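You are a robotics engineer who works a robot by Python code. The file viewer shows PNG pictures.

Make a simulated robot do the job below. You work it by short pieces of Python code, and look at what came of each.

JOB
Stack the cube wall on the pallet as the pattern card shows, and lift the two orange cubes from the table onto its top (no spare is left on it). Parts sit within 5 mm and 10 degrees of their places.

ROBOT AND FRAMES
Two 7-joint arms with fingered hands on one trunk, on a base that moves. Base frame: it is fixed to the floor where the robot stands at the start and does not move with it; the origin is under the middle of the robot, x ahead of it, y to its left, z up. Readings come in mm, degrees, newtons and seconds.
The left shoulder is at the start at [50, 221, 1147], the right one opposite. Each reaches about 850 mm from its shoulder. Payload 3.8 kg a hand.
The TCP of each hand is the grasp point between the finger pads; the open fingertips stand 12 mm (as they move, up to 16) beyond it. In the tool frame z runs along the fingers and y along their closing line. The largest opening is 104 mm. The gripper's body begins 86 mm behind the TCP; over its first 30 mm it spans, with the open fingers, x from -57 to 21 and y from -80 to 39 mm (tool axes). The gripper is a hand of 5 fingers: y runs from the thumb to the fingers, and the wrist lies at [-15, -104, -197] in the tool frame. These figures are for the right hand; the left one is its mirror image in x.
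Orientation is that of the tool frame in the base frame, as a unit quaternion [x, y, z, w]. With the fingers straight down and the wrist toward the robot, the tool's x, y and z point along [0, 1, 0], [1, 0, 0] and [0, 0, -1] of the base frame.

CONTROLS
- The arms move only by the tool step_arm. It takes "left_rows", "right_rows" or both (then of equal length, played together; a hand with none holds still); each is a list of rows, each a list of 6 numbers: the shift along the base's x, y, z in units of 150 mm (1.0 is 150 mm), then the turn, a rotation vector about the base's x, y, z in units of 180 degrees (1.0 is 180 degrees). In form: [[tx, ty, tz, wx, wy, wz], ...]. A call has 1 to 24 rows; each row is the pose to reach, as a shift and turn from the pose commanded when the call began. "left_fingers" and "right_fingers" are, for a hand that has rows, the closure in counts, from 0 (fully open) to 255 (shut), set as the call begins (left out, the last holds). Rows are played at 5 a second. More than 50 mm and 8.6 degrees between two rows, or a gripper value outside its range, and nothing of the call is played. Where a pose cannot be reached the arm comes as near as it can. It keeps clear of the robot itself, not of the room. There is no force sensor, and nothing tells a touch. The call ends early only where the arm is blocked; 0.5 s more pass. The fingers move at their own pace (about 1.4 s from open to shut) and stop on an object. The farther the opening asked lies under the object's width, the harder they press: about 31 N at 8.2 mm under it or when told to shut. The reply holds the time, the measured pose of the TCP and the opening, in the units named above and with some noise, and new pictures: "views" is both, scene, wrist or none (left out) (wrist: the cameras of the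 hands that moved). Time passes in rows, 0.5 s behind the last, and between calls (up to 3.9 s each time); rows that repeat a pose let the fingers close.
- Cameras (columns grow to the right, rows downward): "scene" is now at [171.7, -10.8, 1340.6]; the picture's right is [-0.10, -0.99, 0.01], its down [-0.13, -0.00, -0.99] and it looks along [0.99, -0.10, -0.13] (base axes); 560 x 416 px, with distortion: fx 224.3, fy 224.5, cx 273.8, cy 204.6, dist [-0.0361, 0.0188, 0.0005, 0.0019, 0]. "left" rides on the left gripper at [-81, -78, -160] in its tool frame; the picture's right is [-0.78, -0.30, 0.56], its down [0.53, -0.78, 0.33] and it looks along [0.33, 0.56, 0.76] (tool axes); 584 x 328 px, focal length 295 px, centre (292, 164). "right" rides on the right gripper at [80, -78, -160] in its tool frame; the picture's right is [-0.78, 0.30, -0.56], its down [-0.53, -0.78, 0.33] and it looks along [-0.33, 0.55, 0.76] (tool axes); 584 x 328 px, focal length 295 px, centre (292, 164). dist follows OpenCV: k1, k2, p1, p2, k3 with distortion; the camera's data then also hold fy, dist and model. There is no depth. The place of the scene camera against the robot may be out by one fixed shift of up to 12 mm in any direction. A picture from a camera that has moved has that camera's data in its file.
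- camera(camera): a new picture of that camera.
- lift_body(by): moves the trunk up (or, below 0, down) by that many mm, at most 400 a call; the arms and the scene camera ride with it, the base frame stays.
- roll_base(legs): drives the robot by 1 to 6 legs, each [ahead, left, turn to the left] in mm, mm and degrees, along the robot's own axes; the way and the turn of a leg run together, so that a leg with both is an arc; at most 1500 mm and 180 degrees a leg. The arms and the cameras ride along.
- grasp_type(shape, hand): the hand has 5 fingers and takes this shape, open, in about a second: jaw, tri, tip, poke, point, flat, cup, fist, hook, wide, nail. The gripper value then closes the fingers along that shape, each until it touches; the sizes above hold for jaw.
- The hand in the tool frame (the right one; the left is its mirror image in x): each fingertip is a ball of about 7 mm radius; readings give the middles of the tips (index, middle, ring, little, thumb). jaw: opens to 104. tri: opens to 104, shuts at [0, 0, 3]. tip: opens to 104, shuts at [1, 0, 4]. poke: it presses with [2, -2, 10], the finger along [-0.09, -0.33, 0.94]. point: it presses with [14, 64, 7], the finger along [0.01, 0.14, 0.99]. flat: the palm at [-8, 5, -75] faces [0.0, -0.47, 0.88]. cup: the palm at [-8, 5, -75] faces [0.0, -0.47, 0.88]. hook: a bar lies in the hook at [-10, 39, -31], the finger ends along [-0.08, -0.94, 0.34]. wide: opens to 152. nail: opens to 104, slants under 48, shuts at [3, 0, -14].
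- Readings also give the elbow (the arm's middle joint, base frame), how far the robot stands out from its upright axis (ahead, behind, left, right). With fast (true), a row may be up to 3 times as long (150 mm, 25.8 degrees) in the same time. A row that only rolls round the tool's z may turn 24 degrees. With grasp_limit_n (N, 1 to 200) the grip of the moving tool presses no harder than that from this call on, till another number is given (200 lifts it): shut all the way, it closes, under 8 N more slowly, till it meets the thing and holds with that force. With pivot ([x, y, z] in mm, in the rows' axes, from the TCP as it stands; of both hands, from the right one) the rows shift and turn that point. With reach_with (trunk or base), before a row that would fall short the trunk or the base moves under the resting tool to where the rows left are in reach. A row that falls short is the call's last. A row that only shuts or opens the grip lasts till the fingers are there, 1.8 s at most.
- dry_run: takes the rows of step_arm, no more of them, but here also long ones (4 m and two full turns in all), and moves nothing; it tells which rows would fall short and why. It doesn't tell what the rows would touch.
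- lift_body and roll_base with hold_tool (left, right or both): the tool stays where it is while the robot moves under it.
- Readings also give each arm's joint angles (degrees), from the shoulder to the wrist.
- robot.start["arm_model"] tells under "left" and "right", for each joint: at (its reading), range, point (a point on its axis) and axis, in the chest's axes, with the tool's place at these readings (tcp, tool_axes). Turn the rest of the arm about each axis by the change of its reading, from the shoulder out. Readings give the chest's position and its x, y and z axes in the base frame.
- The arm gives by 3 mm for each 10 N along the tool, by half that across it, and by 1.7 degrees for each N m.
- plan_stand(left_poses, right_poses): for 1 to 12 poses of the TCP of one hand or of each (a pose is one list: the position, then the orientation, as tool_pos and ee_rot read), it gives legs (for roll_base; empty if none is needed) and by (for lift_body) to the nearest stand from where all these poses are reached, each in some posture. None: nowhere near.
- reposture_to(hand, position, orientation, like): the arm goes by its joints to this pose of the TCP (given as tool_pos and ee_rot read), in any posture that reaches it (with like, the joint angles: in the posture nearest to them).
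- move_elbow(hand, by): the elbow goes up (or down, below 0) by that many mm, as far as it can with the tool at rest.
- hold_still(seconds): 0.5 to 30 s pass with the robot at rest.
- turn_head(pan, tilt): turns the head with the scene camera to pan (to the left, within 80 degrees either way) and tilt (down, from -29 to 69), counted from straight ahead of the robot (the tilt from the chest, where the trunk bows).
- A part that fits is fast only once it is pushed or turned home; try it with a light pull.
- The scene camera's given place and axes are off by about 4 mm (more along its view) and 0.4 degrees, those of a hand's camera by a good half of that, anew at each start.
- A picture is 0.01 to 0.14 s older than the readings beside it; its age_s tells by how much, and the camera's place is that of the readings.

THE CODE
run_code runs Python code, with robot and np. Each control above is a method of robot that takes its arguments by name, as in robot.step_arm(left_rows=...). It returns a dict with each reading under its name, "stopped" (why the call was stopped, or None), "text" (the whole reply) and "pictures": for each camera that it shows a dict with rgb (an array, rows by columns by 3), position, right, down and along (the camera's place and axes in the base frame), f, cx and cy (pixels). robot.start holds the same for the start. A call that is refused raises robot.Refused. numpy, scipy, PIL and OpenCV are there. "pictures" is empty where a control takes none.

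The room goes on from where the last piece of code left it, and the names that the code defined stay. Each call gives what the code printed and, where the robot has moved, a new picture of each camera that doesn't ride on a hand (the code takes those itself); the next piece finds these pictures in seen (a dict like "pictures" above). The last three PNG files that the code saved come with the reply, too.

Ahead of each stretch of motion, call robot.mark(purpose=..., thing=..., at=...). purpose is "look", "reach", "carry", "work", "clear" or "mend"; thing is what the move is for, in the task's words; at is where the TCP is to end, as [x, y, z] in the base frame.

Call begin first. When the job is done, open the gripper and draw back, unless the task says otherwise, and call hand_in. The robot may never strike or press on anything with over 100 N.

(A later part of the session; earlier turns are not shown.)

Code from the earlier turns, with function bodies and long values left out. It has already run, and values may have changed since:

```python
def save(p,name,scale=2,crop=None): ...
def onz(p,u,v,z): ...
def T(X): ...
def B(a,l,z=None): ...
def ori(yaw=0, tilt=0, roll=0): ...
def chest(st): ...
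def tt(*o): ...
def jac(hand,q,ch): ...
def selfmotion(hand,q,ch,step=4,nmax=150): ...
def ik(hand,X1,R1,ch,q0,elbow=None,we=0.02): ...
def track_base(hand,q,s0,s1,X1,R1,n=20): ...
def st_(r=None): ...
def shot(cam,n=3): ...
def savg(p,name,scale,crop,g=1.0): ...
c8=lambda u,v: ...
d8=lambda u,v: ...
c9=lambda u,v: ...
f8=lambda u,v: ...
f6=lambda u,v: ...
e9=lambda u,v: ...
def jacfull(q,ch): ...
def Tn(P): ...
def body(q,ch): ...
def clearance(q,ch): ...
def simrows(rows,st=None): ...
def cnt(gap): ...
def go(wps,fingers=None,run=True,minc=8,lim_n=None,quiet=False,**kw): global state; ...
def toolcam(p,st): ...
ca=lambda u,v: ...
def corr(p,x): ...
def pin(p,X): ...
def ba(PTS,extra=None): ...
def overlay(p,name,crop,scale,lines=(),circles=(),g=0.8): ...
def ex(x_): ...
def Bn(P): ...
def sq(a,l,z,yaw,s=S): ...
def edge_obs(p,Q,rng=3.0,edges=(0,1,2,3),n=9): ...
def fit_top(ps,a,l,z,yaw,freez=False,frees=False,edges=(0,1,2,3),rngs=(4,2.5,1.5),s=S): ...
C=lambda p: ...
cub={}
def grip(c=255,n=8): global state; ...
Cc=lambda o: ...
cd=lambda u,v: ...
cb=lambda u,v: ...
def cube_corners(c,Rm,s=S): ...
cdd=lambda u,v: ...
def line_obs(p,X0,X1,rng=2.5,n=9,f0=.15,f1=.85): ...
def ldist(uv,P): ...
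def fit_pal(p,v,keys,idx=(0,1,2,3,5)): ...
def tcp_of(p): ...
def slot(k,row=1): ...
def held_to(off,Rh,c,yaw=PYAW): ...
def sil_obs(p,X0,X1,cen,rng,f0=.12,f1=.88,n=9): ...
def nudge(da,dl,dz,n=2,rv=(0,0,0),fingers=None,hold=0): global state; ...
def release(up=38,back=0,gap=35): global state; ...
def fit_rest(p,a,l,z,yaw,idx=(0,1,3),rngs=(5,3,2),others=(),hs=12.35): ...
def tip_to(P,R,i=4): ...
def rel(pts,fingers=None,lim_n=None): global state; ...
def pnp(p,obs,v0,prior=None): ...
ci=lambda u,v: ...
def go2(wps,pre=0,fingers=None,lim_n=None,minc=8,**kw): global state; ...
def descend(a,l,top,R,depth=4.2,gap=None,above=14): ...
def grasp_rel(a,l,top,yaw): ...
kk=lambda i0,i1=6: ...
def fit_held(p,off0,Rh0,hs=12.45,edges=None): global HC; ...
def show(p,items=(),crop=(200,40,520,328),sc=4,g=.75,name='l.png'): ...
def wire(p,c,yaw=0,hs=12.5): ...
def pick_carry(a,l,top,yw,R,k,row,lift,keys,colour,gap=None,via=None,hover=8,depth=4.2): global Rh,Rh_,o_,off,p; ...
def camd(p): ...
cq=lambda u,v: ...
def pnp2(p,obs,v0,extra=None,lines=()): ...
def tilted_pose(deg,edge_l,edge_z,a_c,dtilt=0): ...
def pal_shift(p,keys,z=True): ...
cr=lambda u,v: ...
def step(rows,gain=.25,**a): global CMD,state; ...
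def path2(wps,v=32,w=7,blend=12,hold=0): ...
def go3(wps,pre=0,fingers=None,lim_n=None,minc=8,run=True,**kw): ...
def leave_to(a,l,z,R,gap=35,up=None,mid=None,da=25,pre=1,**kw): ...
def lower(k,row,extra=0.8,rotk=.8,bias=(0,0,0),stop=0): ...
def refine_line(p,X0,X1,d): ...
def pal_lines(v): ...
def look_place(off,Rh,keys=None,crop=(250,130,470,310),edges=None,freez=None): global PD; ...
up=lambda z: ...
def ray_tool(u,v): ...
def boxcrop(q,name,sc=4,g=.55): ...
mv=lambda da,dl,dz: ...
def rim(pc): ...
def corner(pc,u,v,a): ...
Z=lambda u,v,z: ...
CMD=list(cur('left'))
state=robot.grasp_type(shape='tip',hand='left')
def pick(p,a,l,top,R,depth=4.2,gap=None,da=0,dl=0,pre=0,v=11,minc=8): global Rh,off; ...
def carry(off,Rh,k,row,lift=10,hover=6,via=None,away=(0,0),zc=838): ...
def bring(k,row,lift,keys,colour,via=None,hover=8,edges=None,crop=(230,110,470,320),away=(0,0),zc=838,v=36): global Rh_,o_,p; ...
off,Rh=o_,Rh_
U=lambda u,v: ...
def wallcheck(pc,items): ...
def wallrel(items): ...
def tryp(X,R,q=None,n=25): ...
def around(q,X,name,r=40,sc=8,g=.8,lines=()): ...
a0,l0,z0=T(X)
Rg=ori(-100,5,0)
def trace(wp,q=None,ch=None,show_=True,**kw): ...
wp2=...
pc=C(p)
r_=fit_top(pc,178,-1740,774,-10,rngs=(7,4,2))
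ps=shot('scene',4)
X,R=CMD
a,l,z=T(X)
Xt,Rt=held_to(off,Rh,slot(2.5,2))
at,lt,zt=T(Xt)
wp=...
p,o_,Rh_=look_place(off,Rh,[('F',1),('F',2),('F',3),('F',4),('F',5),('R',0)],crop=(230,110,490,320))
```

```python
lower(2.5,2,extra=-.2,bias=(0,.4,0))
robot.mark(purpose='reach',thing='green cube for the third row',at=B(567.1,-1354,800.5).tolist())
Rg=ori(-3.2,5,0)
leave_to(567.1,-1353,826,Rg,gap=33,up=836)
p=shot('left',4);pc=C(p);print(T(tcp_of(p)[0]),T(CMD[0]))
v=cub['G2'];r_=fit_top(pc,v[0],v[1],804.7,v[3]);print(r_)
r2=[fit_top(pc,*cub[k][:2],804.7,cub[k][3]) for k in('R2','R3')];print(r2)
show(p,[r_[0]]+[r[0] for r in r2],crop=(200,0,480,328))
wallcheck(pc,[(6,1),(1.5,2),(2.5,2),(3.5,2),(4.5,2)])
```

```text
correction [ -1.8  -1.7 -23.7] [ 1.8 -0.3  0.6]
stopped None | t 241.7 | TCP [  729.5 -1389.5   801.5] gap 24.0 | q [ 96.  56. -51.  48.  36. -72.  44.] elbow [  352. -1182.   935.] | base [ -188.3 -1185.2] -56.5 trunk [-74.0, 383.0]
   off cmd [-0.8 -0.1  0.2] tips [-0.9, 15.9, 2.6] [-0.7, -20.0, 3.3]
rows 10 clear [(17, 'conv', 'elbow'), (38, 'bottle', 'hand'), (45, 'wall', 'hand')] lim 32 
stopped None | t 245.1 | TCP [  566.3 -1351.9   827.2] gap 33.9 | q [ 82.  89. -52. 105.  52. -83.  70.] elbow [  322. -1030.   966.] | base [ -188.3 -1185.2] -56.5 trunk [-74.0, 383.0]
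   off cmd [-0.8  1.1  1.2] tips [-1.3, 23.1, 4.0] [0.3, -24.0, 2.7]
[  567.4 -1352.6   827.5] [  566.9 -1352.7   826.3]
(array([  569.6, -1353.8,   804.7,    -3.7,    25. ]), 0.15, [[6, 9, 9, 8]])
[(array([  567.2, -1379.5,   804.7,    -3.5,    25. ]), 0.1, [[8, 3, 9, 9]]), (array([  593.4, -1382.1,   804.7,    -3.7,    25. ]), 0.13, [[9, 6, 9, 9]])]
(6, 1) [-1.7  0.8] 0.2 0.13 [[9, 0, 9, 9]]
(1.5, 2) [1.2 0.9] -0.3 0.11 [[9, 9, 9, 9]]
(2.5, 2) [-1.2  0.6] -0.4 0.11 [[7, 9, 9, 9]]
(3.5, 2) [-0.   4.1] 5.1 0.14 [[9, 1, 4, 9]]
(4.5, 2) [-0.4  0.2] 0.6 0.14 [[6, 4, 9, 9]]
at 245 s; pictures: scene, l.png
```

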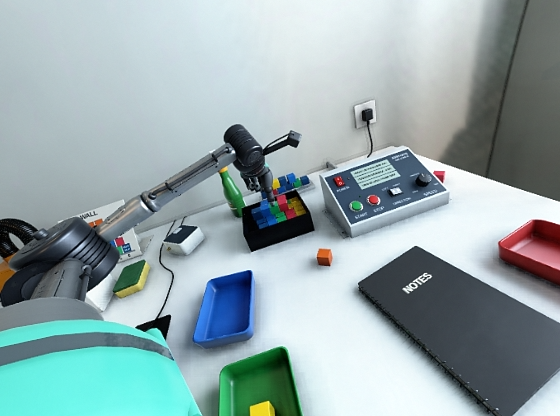

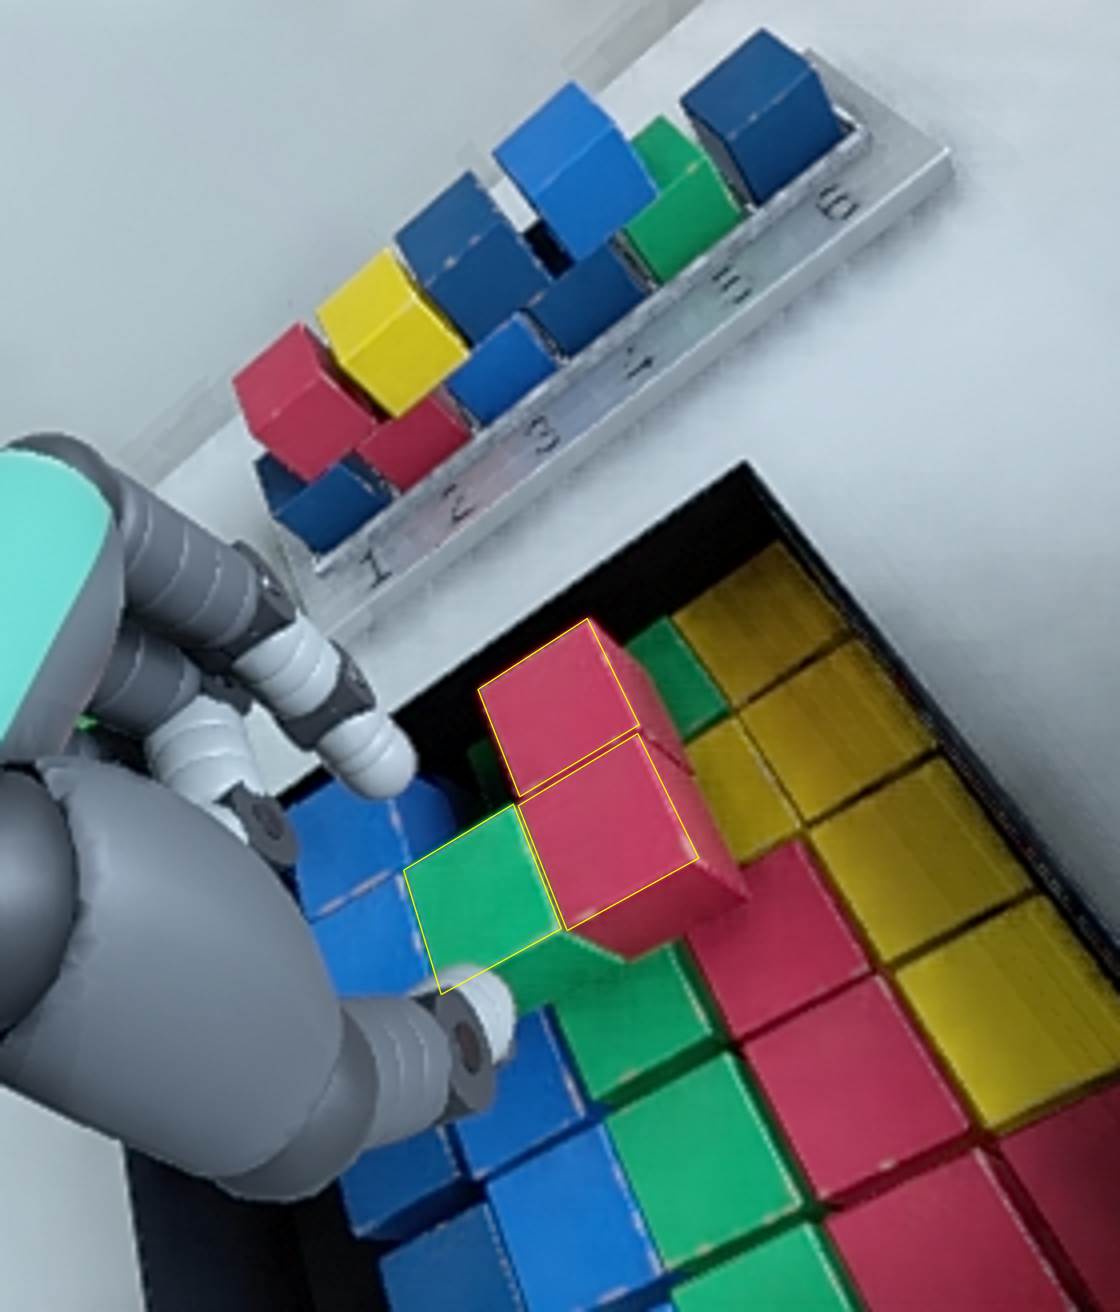

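```python
p=shot('left',8);pc=C(p)
overlay(pc,'a.png',(270,10,380,110),11,g=.5)
overlay(pc,'b.png',(270,10,380,110),11,[(pin(pc,sq(*slot(k,2)[:2]+[0,.4],slot(k,2)[2]+12.5,0)),(255,0,255)) for k in(1.5,2.5,3.5,4.5)],g=.5)
```

```text
at 245 s; pictures: a.png, b.png
```

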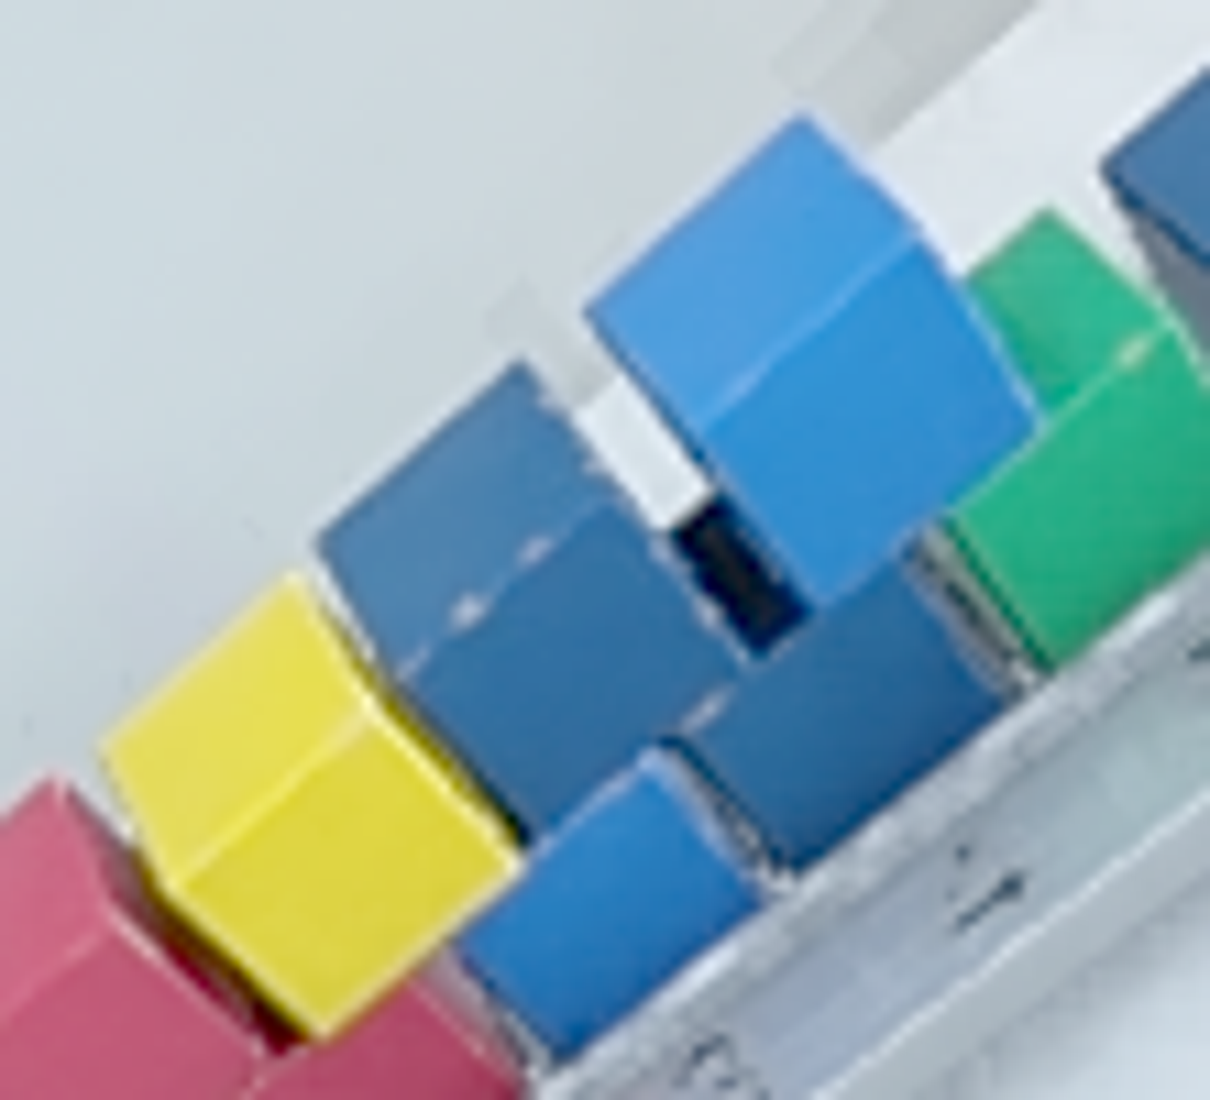

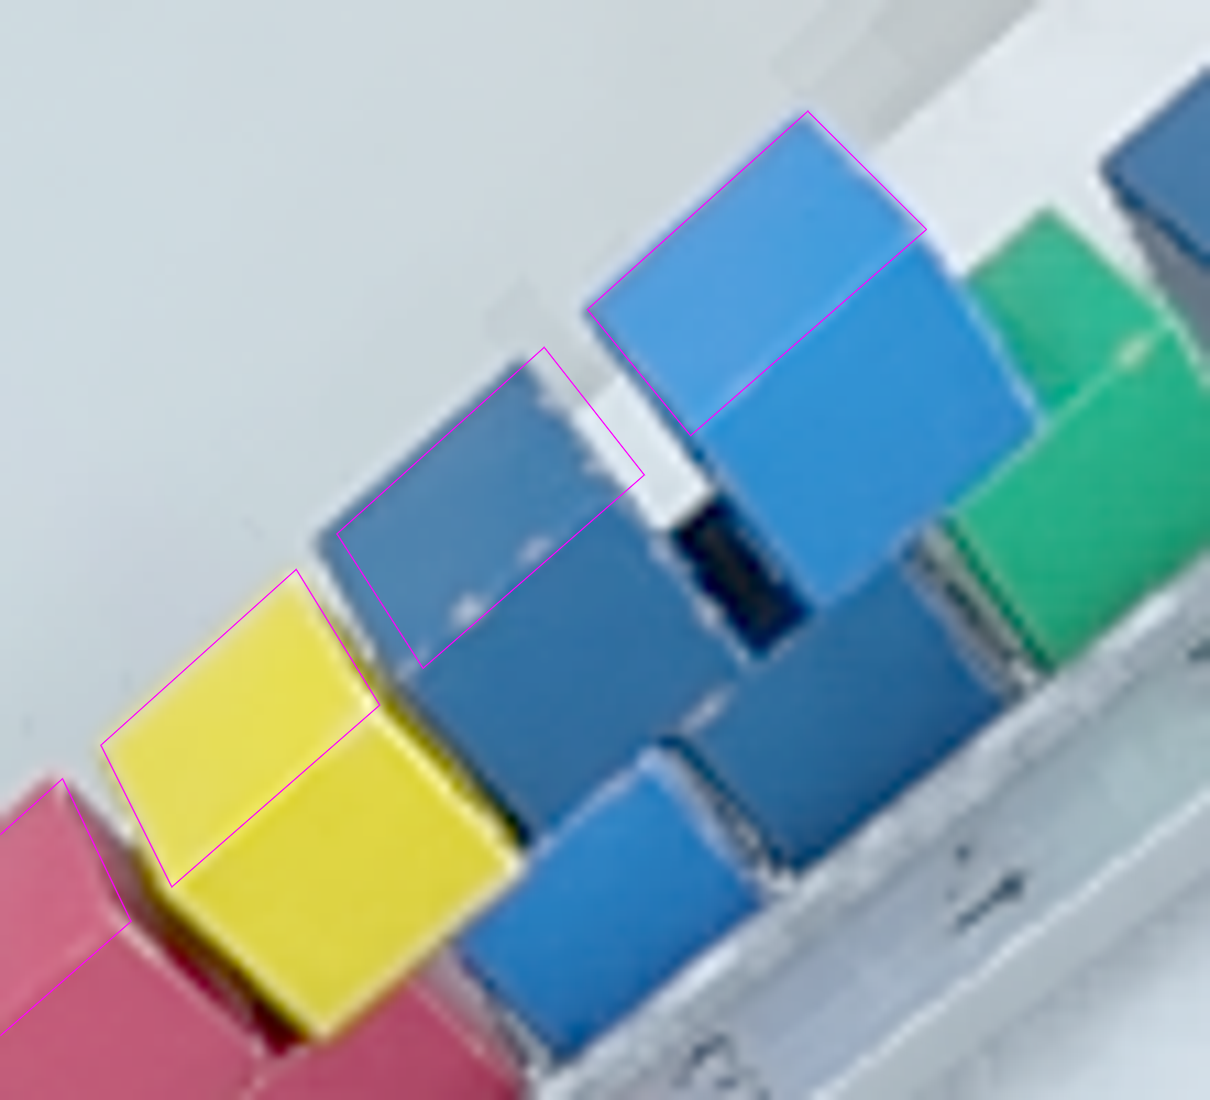

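```python
d=(T(tcp_of(p)[0])-T(CMD[0]))*.6
cub['R2']=r2[0][0]-np.r_[d[:2],0,0,0];cub['R3']=r2[1][0]-np.r_[d[:2],0,0,0]
pick(p,569.4,-1353.8,804.7,ori(-3.5,5,0),gap=33,dl=-.8)
FK=[('F',1),('F',2),('F',3),('F',4),('F',5),('R',0)]
bring(3,3,40,FK,'green',hover=8,crop=(230,90,510,320),zc=845)
wallrel([(3.5,2),(4.5,2),(6,1),(5,1)])
```

```text
rows 4 clear [(22, 'box', 'hand'), (45, 'conv', 'elbow'), (60, 'bottle', 'hand')] lim 33 
stopped None | t 246.2 | TCP [  569.3 -1353.8   800.8] gap 33.9 | q [ 79.  89. -53. 105.  51. -79.  71.] elbow [  323. -1029.   968.] | base [ -188.3 -1185.2] -56.5 trunk [-74.0, 383.0]
   off cmd [0.5 0.9 0.7] tips [-1.3, 23.1, 4.0] [0.3, -24.0, 2.7]
rows 14 clear [(22, 'box', 'hand'), (22, 'conv', 'elbow'), (42, 'wall', 'hand')] lim 29 
stopped None | t 250.4 | TCP [  731.4 -1403.5   830.2] gap 24.2 | q [100.  53. -50.  43.  35. -72.  41.] elbow [  349. -1201.   947.] | base [ -188.3 -1185.1] -56.5 trunk [-74.0, 383.0]
   off cmd [-0.6 -0.8  0.6] tips [-0.3, 18.2, 4.1] [-0.3, -17.5, 1.9]
held off [ 0.3 -0.4  8.9] centre [  732.6 -1402.9   820.7] rot [-0.2 -0.4  0.3] res 0.1 [9, 9, 9, 9, 9]
cam TCP - reply [ 0.8  0.4 -0.6] - cmd [ 0.4 -0.3 -0.1]
pallet shift [-1.1  0.5 -0.2] 0.28
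to go [-1.4  1.3 -7.9]
(3.5, 2) [0.5 2.4] -1.1 0.11 [[0, 9, 1, 0]]
(4.5, 2) [0.1 0.9] 0.1 0.1 [[0, 0, 9, 9]]
(6, 1) [0.3 0.8] 0.2 0.14 [[4, 0, 9, 9]]
(5, 1) [0.5 0.5] 1.4 0.19 [[0, 9, 4, 0]]
at 250 s; pictures: scene, l.png
```

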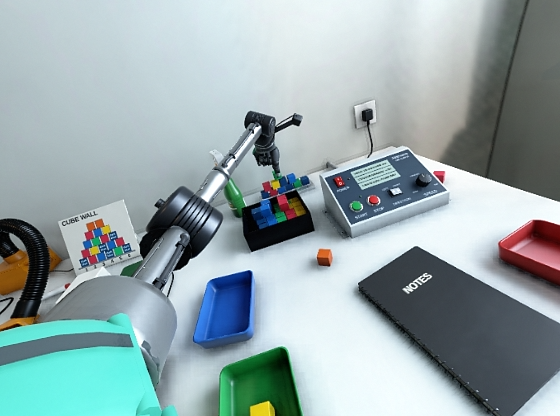

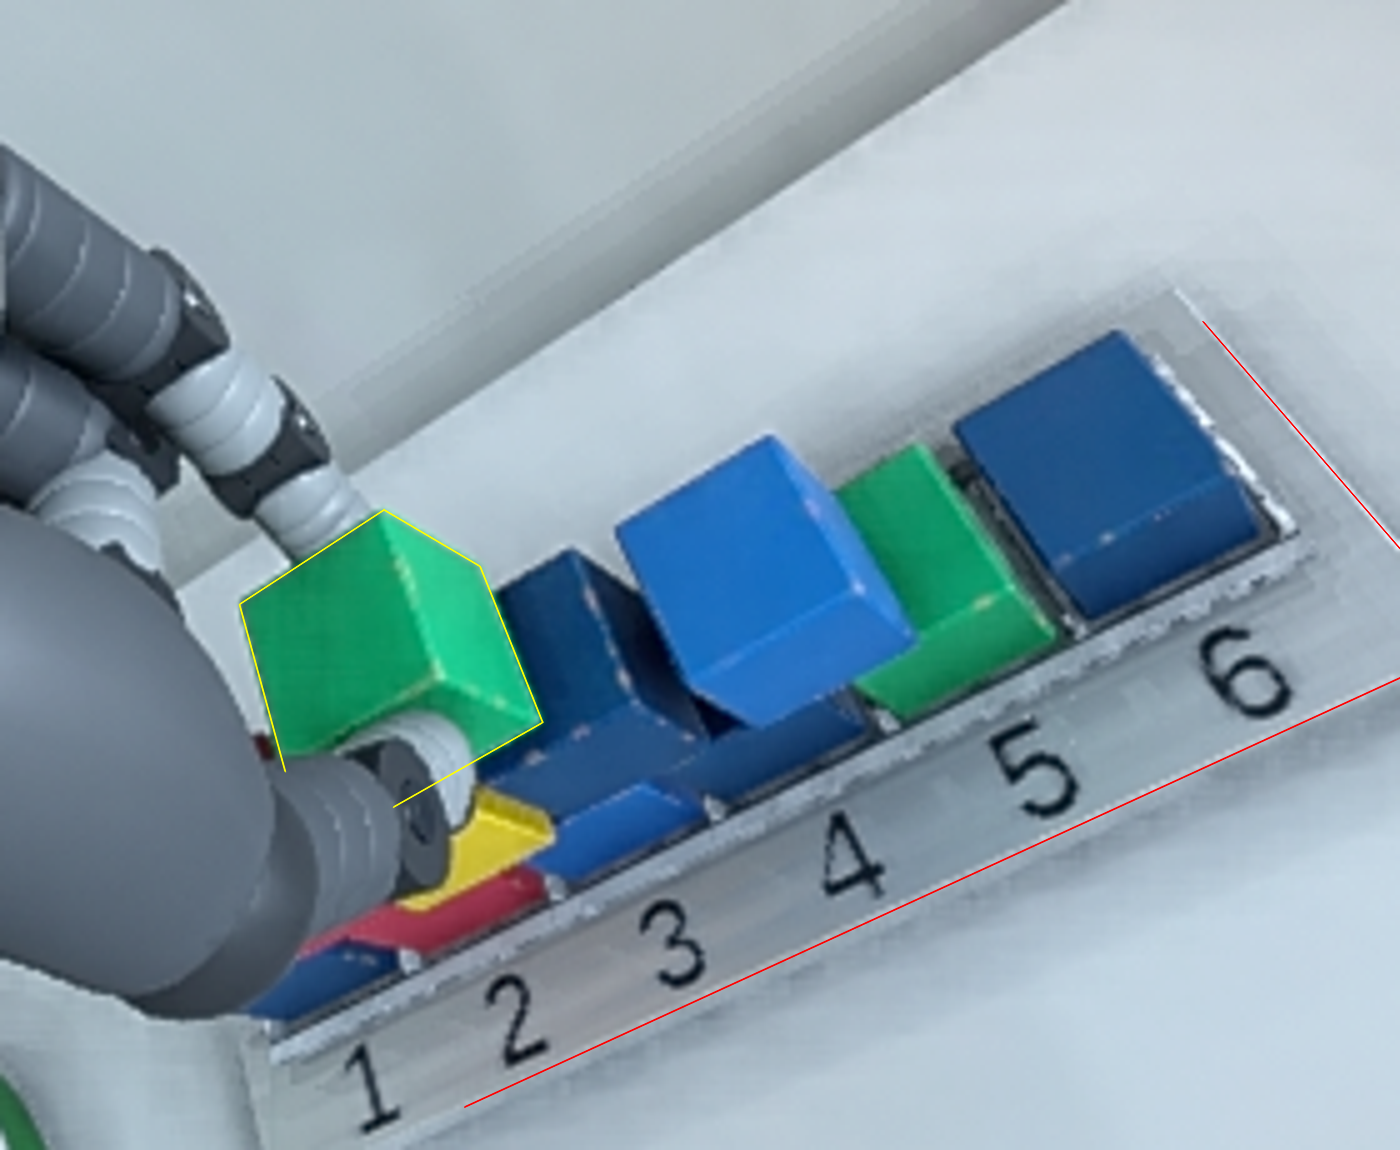

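```python
lower(3,3,extra=-.2,bias=(.4,-.3,0))
robot.mark(purpose='reach',thing='red cube for the right end of the second row',at=B(566,-1379,800.5).tolist())
X,R=CMD;a0,l0,z0=T(X);Rg=ori(-92,8,-2)
wp=[(B(a0,l0,z0+18),R,16),(B(a0-8,l0,858),R),(B(600,-1388,852),ori(-42,7,0)),(B(566,-1378,838),ori(-84,8,-2)),(B(565.5,-1378,826),Rg,14)]
go3(wp,pre=1,fingers=cnt(33),blend=20,w=8.3)
p=shot('left',4);pc=C(p);print(T(tcp_of(p)[0]),T(CMD[0]))
v=cub['R2'];r_=fit_top(pc,v[0],v[1],804.7,v[3]);print(r_)
r2=[fit_top(pc,*cub[k][:2],804.7,cub[k][3]) for k in('R3','B2')];print(r2)
show(p,[r_[0]]+[r[0] for r in r2],crop=(200,60,480,328))
ps=shot('scene',4); save(ps,'s0.png',6,(185,120,335,240))
```

```text
correction [-1.   1.  -7.9] [ 0.2  0.3 -0.4]
stopped None | t 251.1 | TCP [  731.3 -1401.    824.7] gap 24.7 | q [100.  54. -50.  43.  36. -72.  40.] elbow [  352. -1196.   946.] | base [ -188.3 -1185.1] -56.5 trunk [-74.0, 383.0]
   off cmd [0.4 1.  2.6] tips [-0.3, 18.2, 4.1] [-0.3, -17.5, 1.9]
rows 15 clear [(18, 'head', 'wrist'), (19, 'conv', 'elbow'), (44, 'wall', 'hand')] lim 38 
stopped None | t 255.5 | TCP [  565.5 -1377.7   825.5] gap 34.6 | q [ 76.  82. -42.  70. 117. -73. -52.] elbow [  334. -1053.   949.] | base [ -188.3 -1185.2] -56.5 trunk [-74.0, 383.0]
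   off cmd [ 0.   0.3 -0.5] tips [-1.9, 23.9, 3.9] [0.4, -24.4, 4.2]
[  564.9 -1378.4   826.5] [  565.5 -1377.9   825.9]
(array([  565.4, -1381.5,   804.7,    -3.6,    25. ]), 0.1, [[9, 9, 7, 5]])
[(array([  591.8, -1383.1,   804.7,    -3.7,    25. ]), 0.05, [[7, 7, 0, 0]]), (array([  569.5, -1327.7,   804.7,    -2.6,    25. ]), 0.13, [[4, 9, 6, 1]])]
at 255 s; pictures: scene, l.png, s0.png
```

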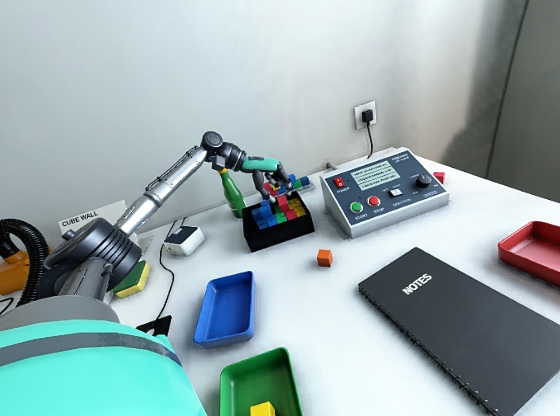

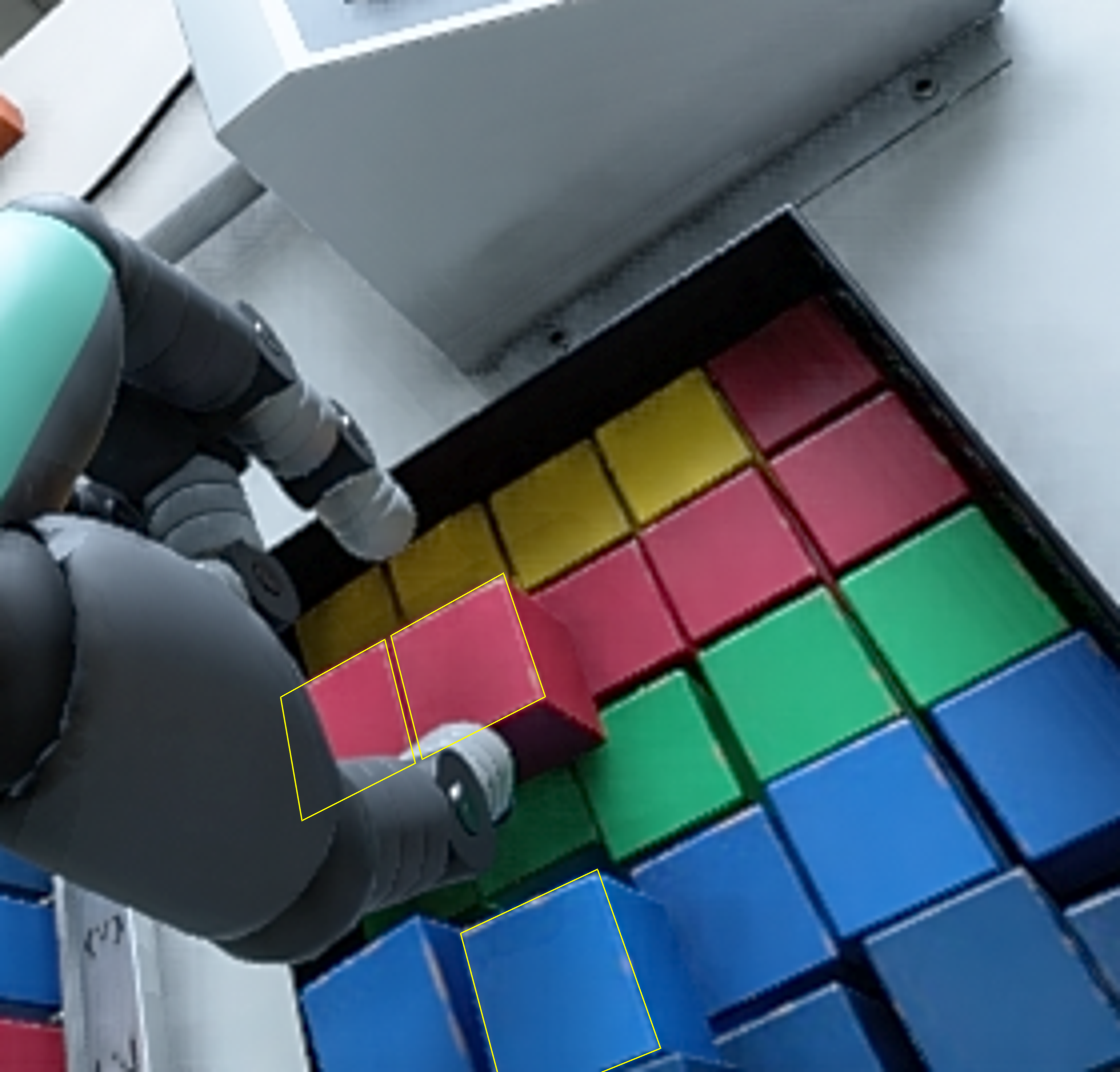

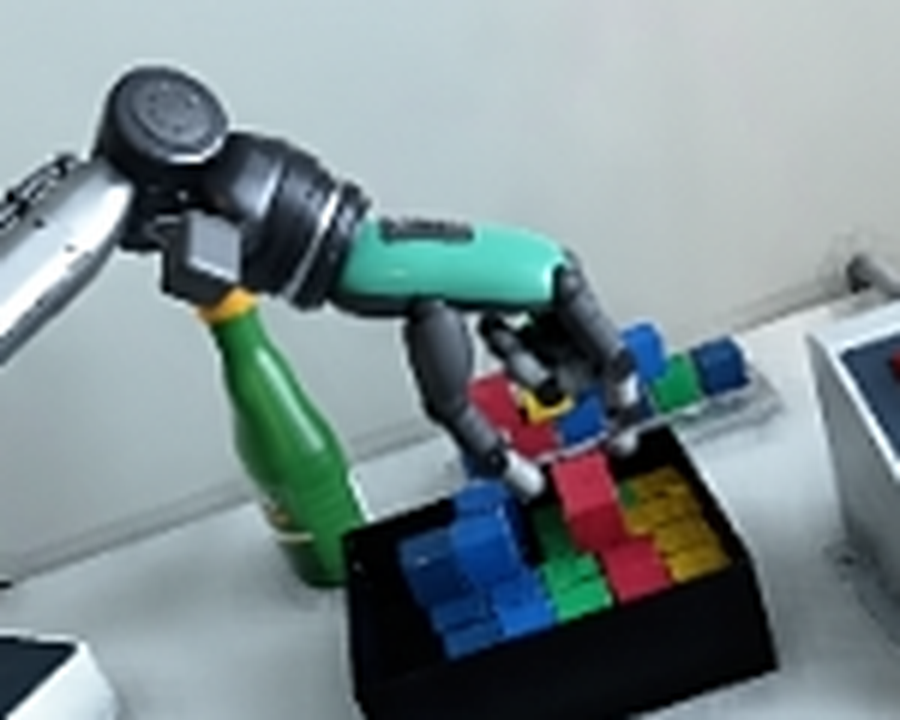

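```python
Xp,Rp=tcp_of(p)
overlay(pc,'l.png',(270,225,350,305),12,g=.6)
for uv in [(200+465/4-.5,60+808/4-.5)]:
    o,d=ray_tool(*uv);print([np.round(o+d*(x-o[0])/d[0],1) for x in(-7,-9,-11,-13)])
# triangulate the IP disc with the scene camera
print(tt((pc,200+465/4-.5,60+808/4-.5),(ps,185+492/6-.5,120+462/6-.5)), T(Xp+Rp.apply(state['left_fingertips'][4])), tt((pc,200+478/4-.5,60+768/4-.5),(ps,185+528/6-.5,120+480/6-.5)))
```

```text
[array([ -7. , -33. , -14.2]), array([ -9. , -34.2, -18.3]), array([-11. , -35.4, -22.4]), array([-13. , -36.7, -26.4])]
(array([  559.2, -1344.4,   840.4]), [2.7, 2.7]) [  566.  -1354.9   818.8] (array([  562.9, -1357.3,   823.4]), [3.1, 3.1])
at 255 s; pictures: l.png
```

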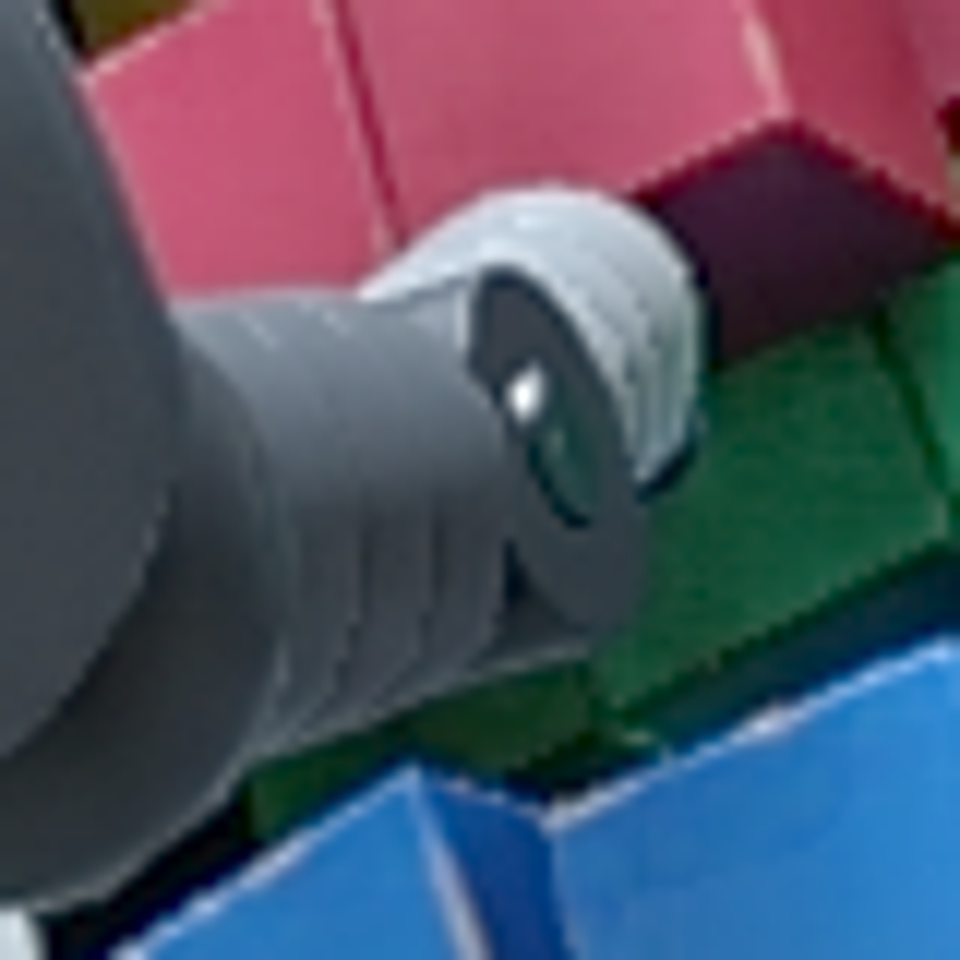

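```python
pick(p,565.5,-1381.0,804.7,ori(-92.5,8,-2),gap=29.7,depth=4.0,minc=6,v=9)
X,R=CMD;a,l,z=T(X);Xt,Rt=held_to(off,Rh,slot(5.5,2));at,lt,zt=T(Xt)
wp=[(B(a-2.5,l,z+28),R,16),(B(a,l-12,850),ori(-70,8,-2)),(B(640,-1455,856),ori(-18,8,-2)),(B(700,lt,842),Rt,34),(B(at,lt,zt+38),Rt,22),(B(at,lt,zt+29),Rt,13)]
robot.mark(purpose='carry',thing='red cube to its place in the wall',at=Xt.tolist())
go3(wp,pre=2,fingers=255,lim_n=9,blend=14,w=8.3,minc=6)
p,o_,Rh_=look_place(off,Rh,[('F',2),('F',3),('F',4),('F',5),('R',0)],crop=(230,110,470,328));print('to go',slot(5.5,2)+PD-HC[0])
wallrel([(6,1)])
```

```text
rows 5 clear [(14, 'head', 'wrist'), (22, 'box', 'hand'), (28, 'conv', 'elbow')] lim 42 
stopped None | t 256.9 | TCP [  566.  -1380.1   799.3] gap 27.2 | q [ 73.  82. -43.  70. 119. -70. -54.] elbow [  333. -1052.   947.] | base [ -188.3 -1185.2] -56.5 trunk [-74.0, 383.0]
   off cmd [ 0.1  0.2 -1.2] tips [0.0, 21.8, 4.8] [0.5, -21.7, 3.1]
rows 19 clear [(14, 'conv', 'elbow'), (15, 'head', 'wrist'), (21, 'box', 'hand')] lim 23 
stopped None | t 261.6 | TCP [  732.4 -1476.8   827.3] gap 22.2 | q [106.  38. -51.  25.  28. -64.  42.] elbow [  330. -1273.   965.] | base [ -188.3 -1185.1] -56.5 trunk [-74.0, 383.0]
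   off cmd [0.9 0.2 2. ] tips [0.0, 17.8, 4.6] [-0.2, -18.0, 2.6]
held off [-0.2 -0.5  7.8] centre [  734.1 -1475.8   818.5] rot [ 0.1 -0.8 -0.4] res 0.05 [9, 9, 9, 9, 9]
cam TCP - reply [ 1.1  1.4 -0.9] - cmd [1.8 1.6 0.6]
pallet shift [-0.3  1.  -0.1] 0.14
to go [ -2.4  -0.3 -30.6]
(6, 1) [0.1 0.6] 0.9 0.14 [[0, 0, 7, 4]]
at 262 s; pictures: scene, l.png
```

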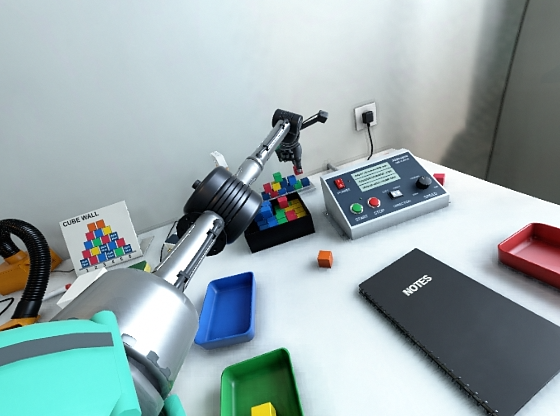

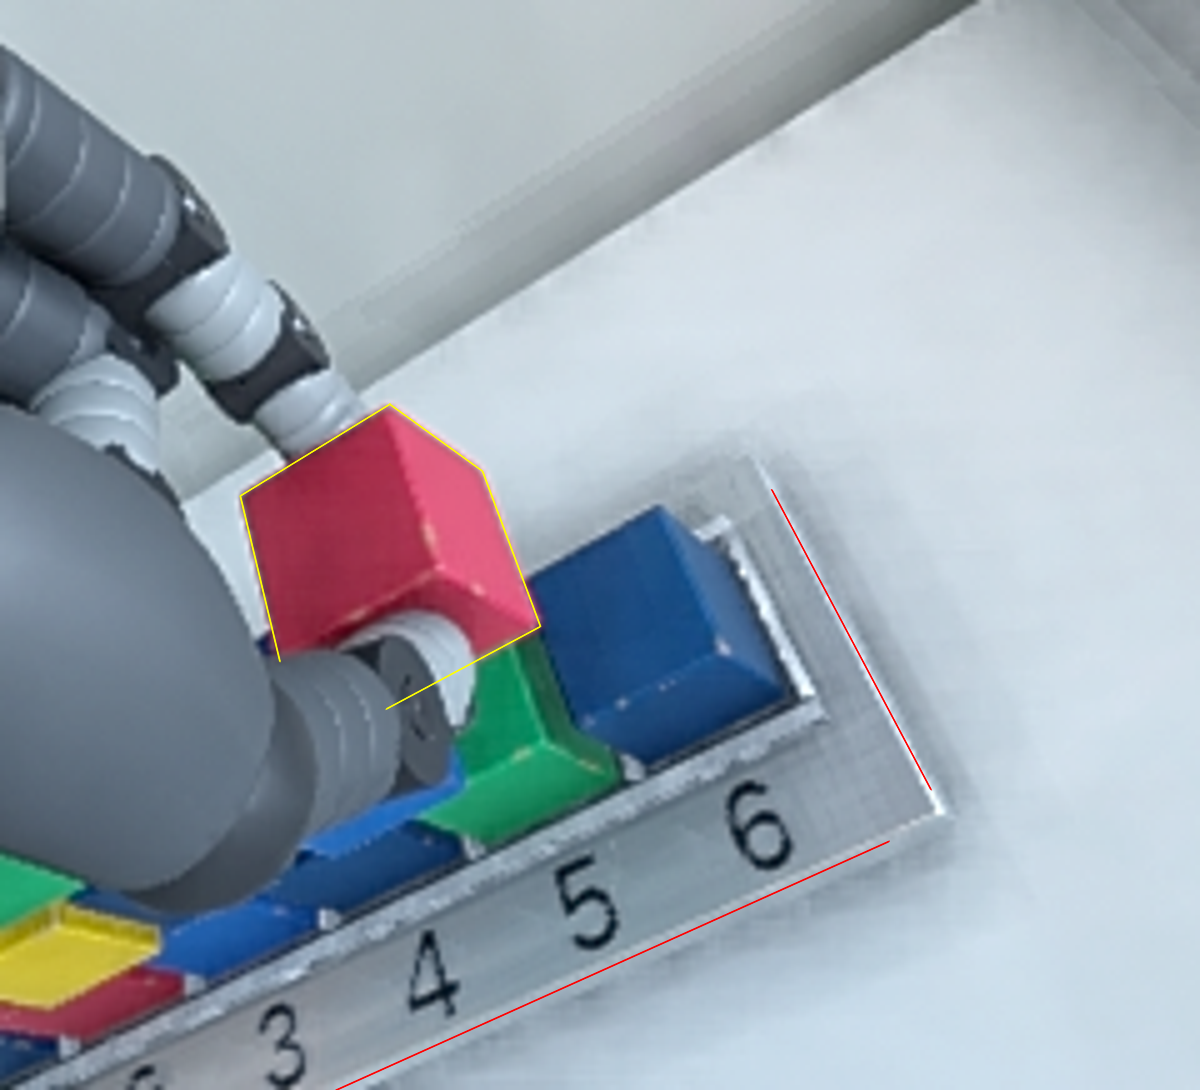

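```python
ch=chest(state);q0=np.array(state['left_joint angles'])
qm=tryp(B(566,-1380,830),ori(-45,6,3))[0]
for t,r in [(5,5),(7,5),(7,7),(8,8),(7,9)]:
    a_=tryp(B(591,-1382.7,800.5),ori(-92,t,r),q=qm);s=slot(4,3);b=tryp(B(s[0],s[1],s[2]+8.3+35),ori(1.5,t,r),q=qm);print(t,r,a_[2],b[0].round(),b[1:3])
```

```text
5 5 [(13, 'head', 'wrist'), (20, 'box', 'hand')] [114.  36. -51.  14.  23. -69.  35.] (0.1, [(42, 'wall', 'hand'), (105, 'conv', 'upper')])
7 5 [(14, 'head', 'wrist'), (21, 'box', 'hand')] [109.  41. -50.  27.  23. -72.  39.] (0.0, [(44, 'wall', 'hand'), (95, 'conv', 'upper')])
7 7 [(20, 'box', 'hand'), (20, 'head', 'wrist')] [111.  38. -51.  22.  21. -71.  37.] (0.0, [(44, 'wall', 'hand'), (99, 'conv', 'upper')])
8 8 [(21, 'box', 'hand'), (24, 'head', 'wrist')] [110.  39. -51.  24.  20. -72.  38.] (0.0, [(45, 'wall', 'hand'), (97, 'conv', 'upper')])
7 9 [(20, 'box', 'hand'), (26, 'head', 'wrist')] [115.  33. -52.  11.  19. -68.  35.] (0.3, [(44, 'wall', 'hand'), (107, 'conv', 'upper')])
at 262 s; pictures: none, as the robot has not moved
```

```python
lower(5.5,2,extra=-.3,bias=(.3,-.6,0))
robot.mark(purpose='reach',thing='red cube for the third row',at=B(592,-1382.7,800.5).tolist())
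X,R=CMD;a0,l0,z0=T(X);Rg=ori(-92.5,7.5,6)
wp=[(B(a0,l0,z0+18),R,16),(B(a0-10,l0-1,838),R),(B(650,-1440,850),ori(-25,7.5,2)),(B(594,-1388,840),ori(-82,7.5,6)),(B(591.5,-1381.5,826),Rg,14)]
go3(wp,pre=1,fingers=cnt(34),blend=20,w=8.3)
p=shot('left',4);pc=C(p);print(T(tcp_of(p)[0]),T(CMD[0]))
v=cub['R3'];r_=fit_top(pc,v[0],v[1],804.7,v[3]);print(r_)
r2=[fit_top(pc,*cub[k][:2],804.7,cub[k][3]) for k in('B4','B2','N2')];print(r2)
show(p,[r_[0]]+[r[0] for r in r2],crop=(200,60,480,328))
ps=shot('scene',4); save(ps,'s0.png',6,(185,120,335,240))
```

```text
correction [ -2.1  -0.9 -30.6] [-0.1  0.6  0.1]
stopped None | t 262.9 | TCP [  729.2 -1478.4   798. ] gap 22.2 | q [102.  39. -50.  26.  28. -62.  44.] elbow [  331. -1271.   950.] | base [ -188.3 -1185.1] -56.5 trunk [-74.0, 383.0]
   off cmd [-0.5 -0.6  2.5] tips [0.0, 17.8, 4.6] [-0.2, -18.0, 2.6]
rows 16 clear [(11, 'conv', 'elbow'), (19, 'head', 'wrist'), (48, 'box', 'hand')] lim 24 
stopped None | t 267.3 | TCP [  590.6 -1381.3   825. ] gap 33.9 | q [ 74.  82. -38.  71. 112. -68. -55.] elbow [  335. -1055.   949.] | base [ -188.3 -1185.2] -56.5 trunk [-74.0, 383.0]
   off cmd [-0.9  0.2 -1. ] tips [0.2, 24.3, 3.4] [0.3, -25.9, 3.2]
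[  592.  -1384.4   825.2] [  591.3 -1381.5   825.8]
(array([  591.9, -1385. ,   804.7,    -2.3,    25. ]), 0.12, [[9, 9, 7, 6]])
[(array([  594.4, -1334.5,   804.7,    -3.7,    25. ]), 0.07, [[0, 4, 0, 0]]), (array([  570.4, -1329.6,   804.7,    -3.2,    25. ]), 0.12, [[8, 9, 9, 9]]), (array([  569. , -1303.6,   804.7,    -3.3,    25. ]), 0.06, [[2, 8, 0, 0]])]
at 267 s; pictures: scene, l.png, s0.png
```

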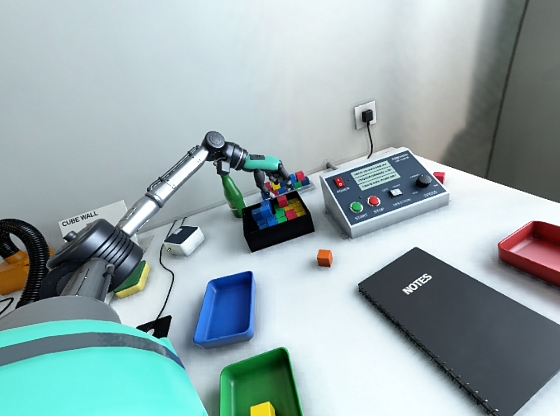

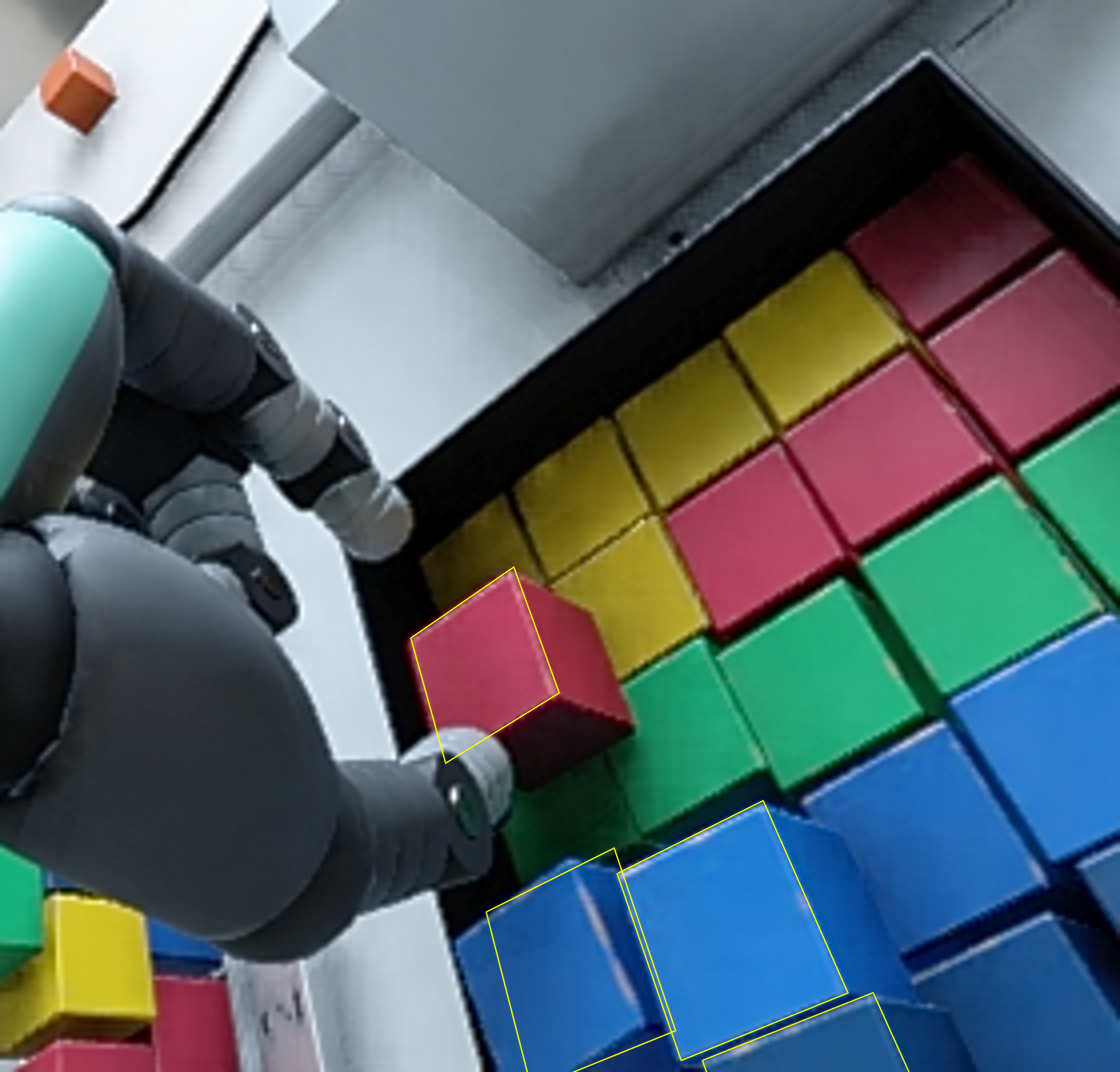

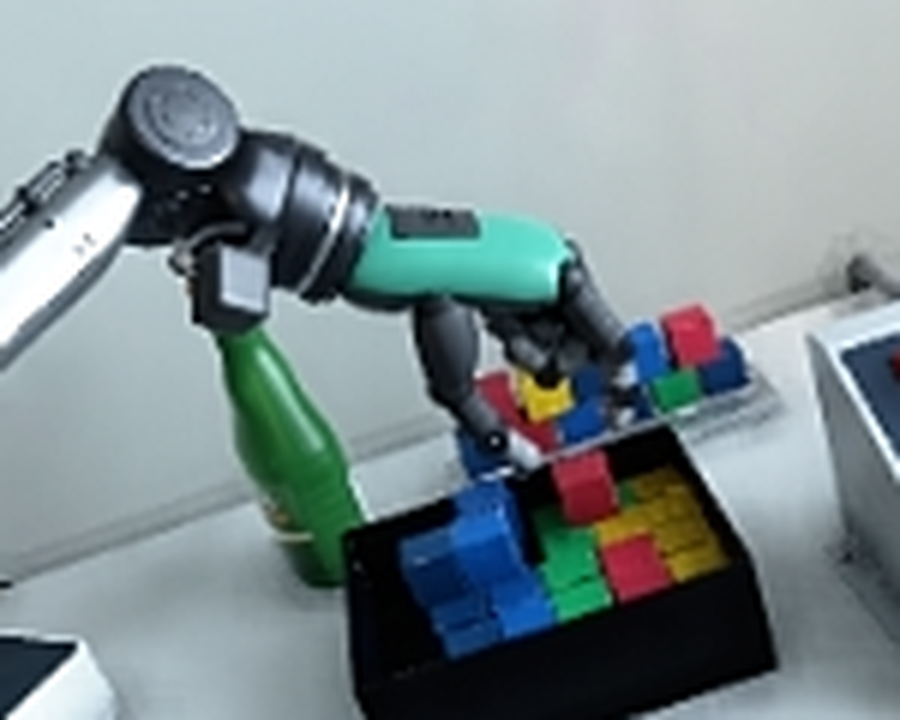

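```python
Z=lambda u,v,z=804.7:T(onz(pc,200+u/4-.5,60+v/4-.5,z)).round(1)
print(Z(570,860),Z(640,1025),Z(455,945),'| B2',Z(620,875),Z(680,1058),'| rim',Z(355,570,800.4),Z(440,900,800.4))
print(fit_top(pc,600,-1331,804.7,-3,rngs=(6,3,2)))
overlay(pc,'l.png',(290,255,420,328),9,g=.55)
```

```text
[  588.8 -1348.    804.7] [  587.5 -1323.8   804.7] [  613.6 -1345.9   804.7] | B2 [  581.9 -1342.4   804.7] [  583.7 -1318.2   804.7] | rim [  614.6 -1422.8   800.4] [  617.  -1355.2   800.4]
(array([  600. , -1335.1,   804.7,     4.7,    25. ]), 0.15, [[8, 9, 7, 4]])
at 267 s; pictures: l.png
```

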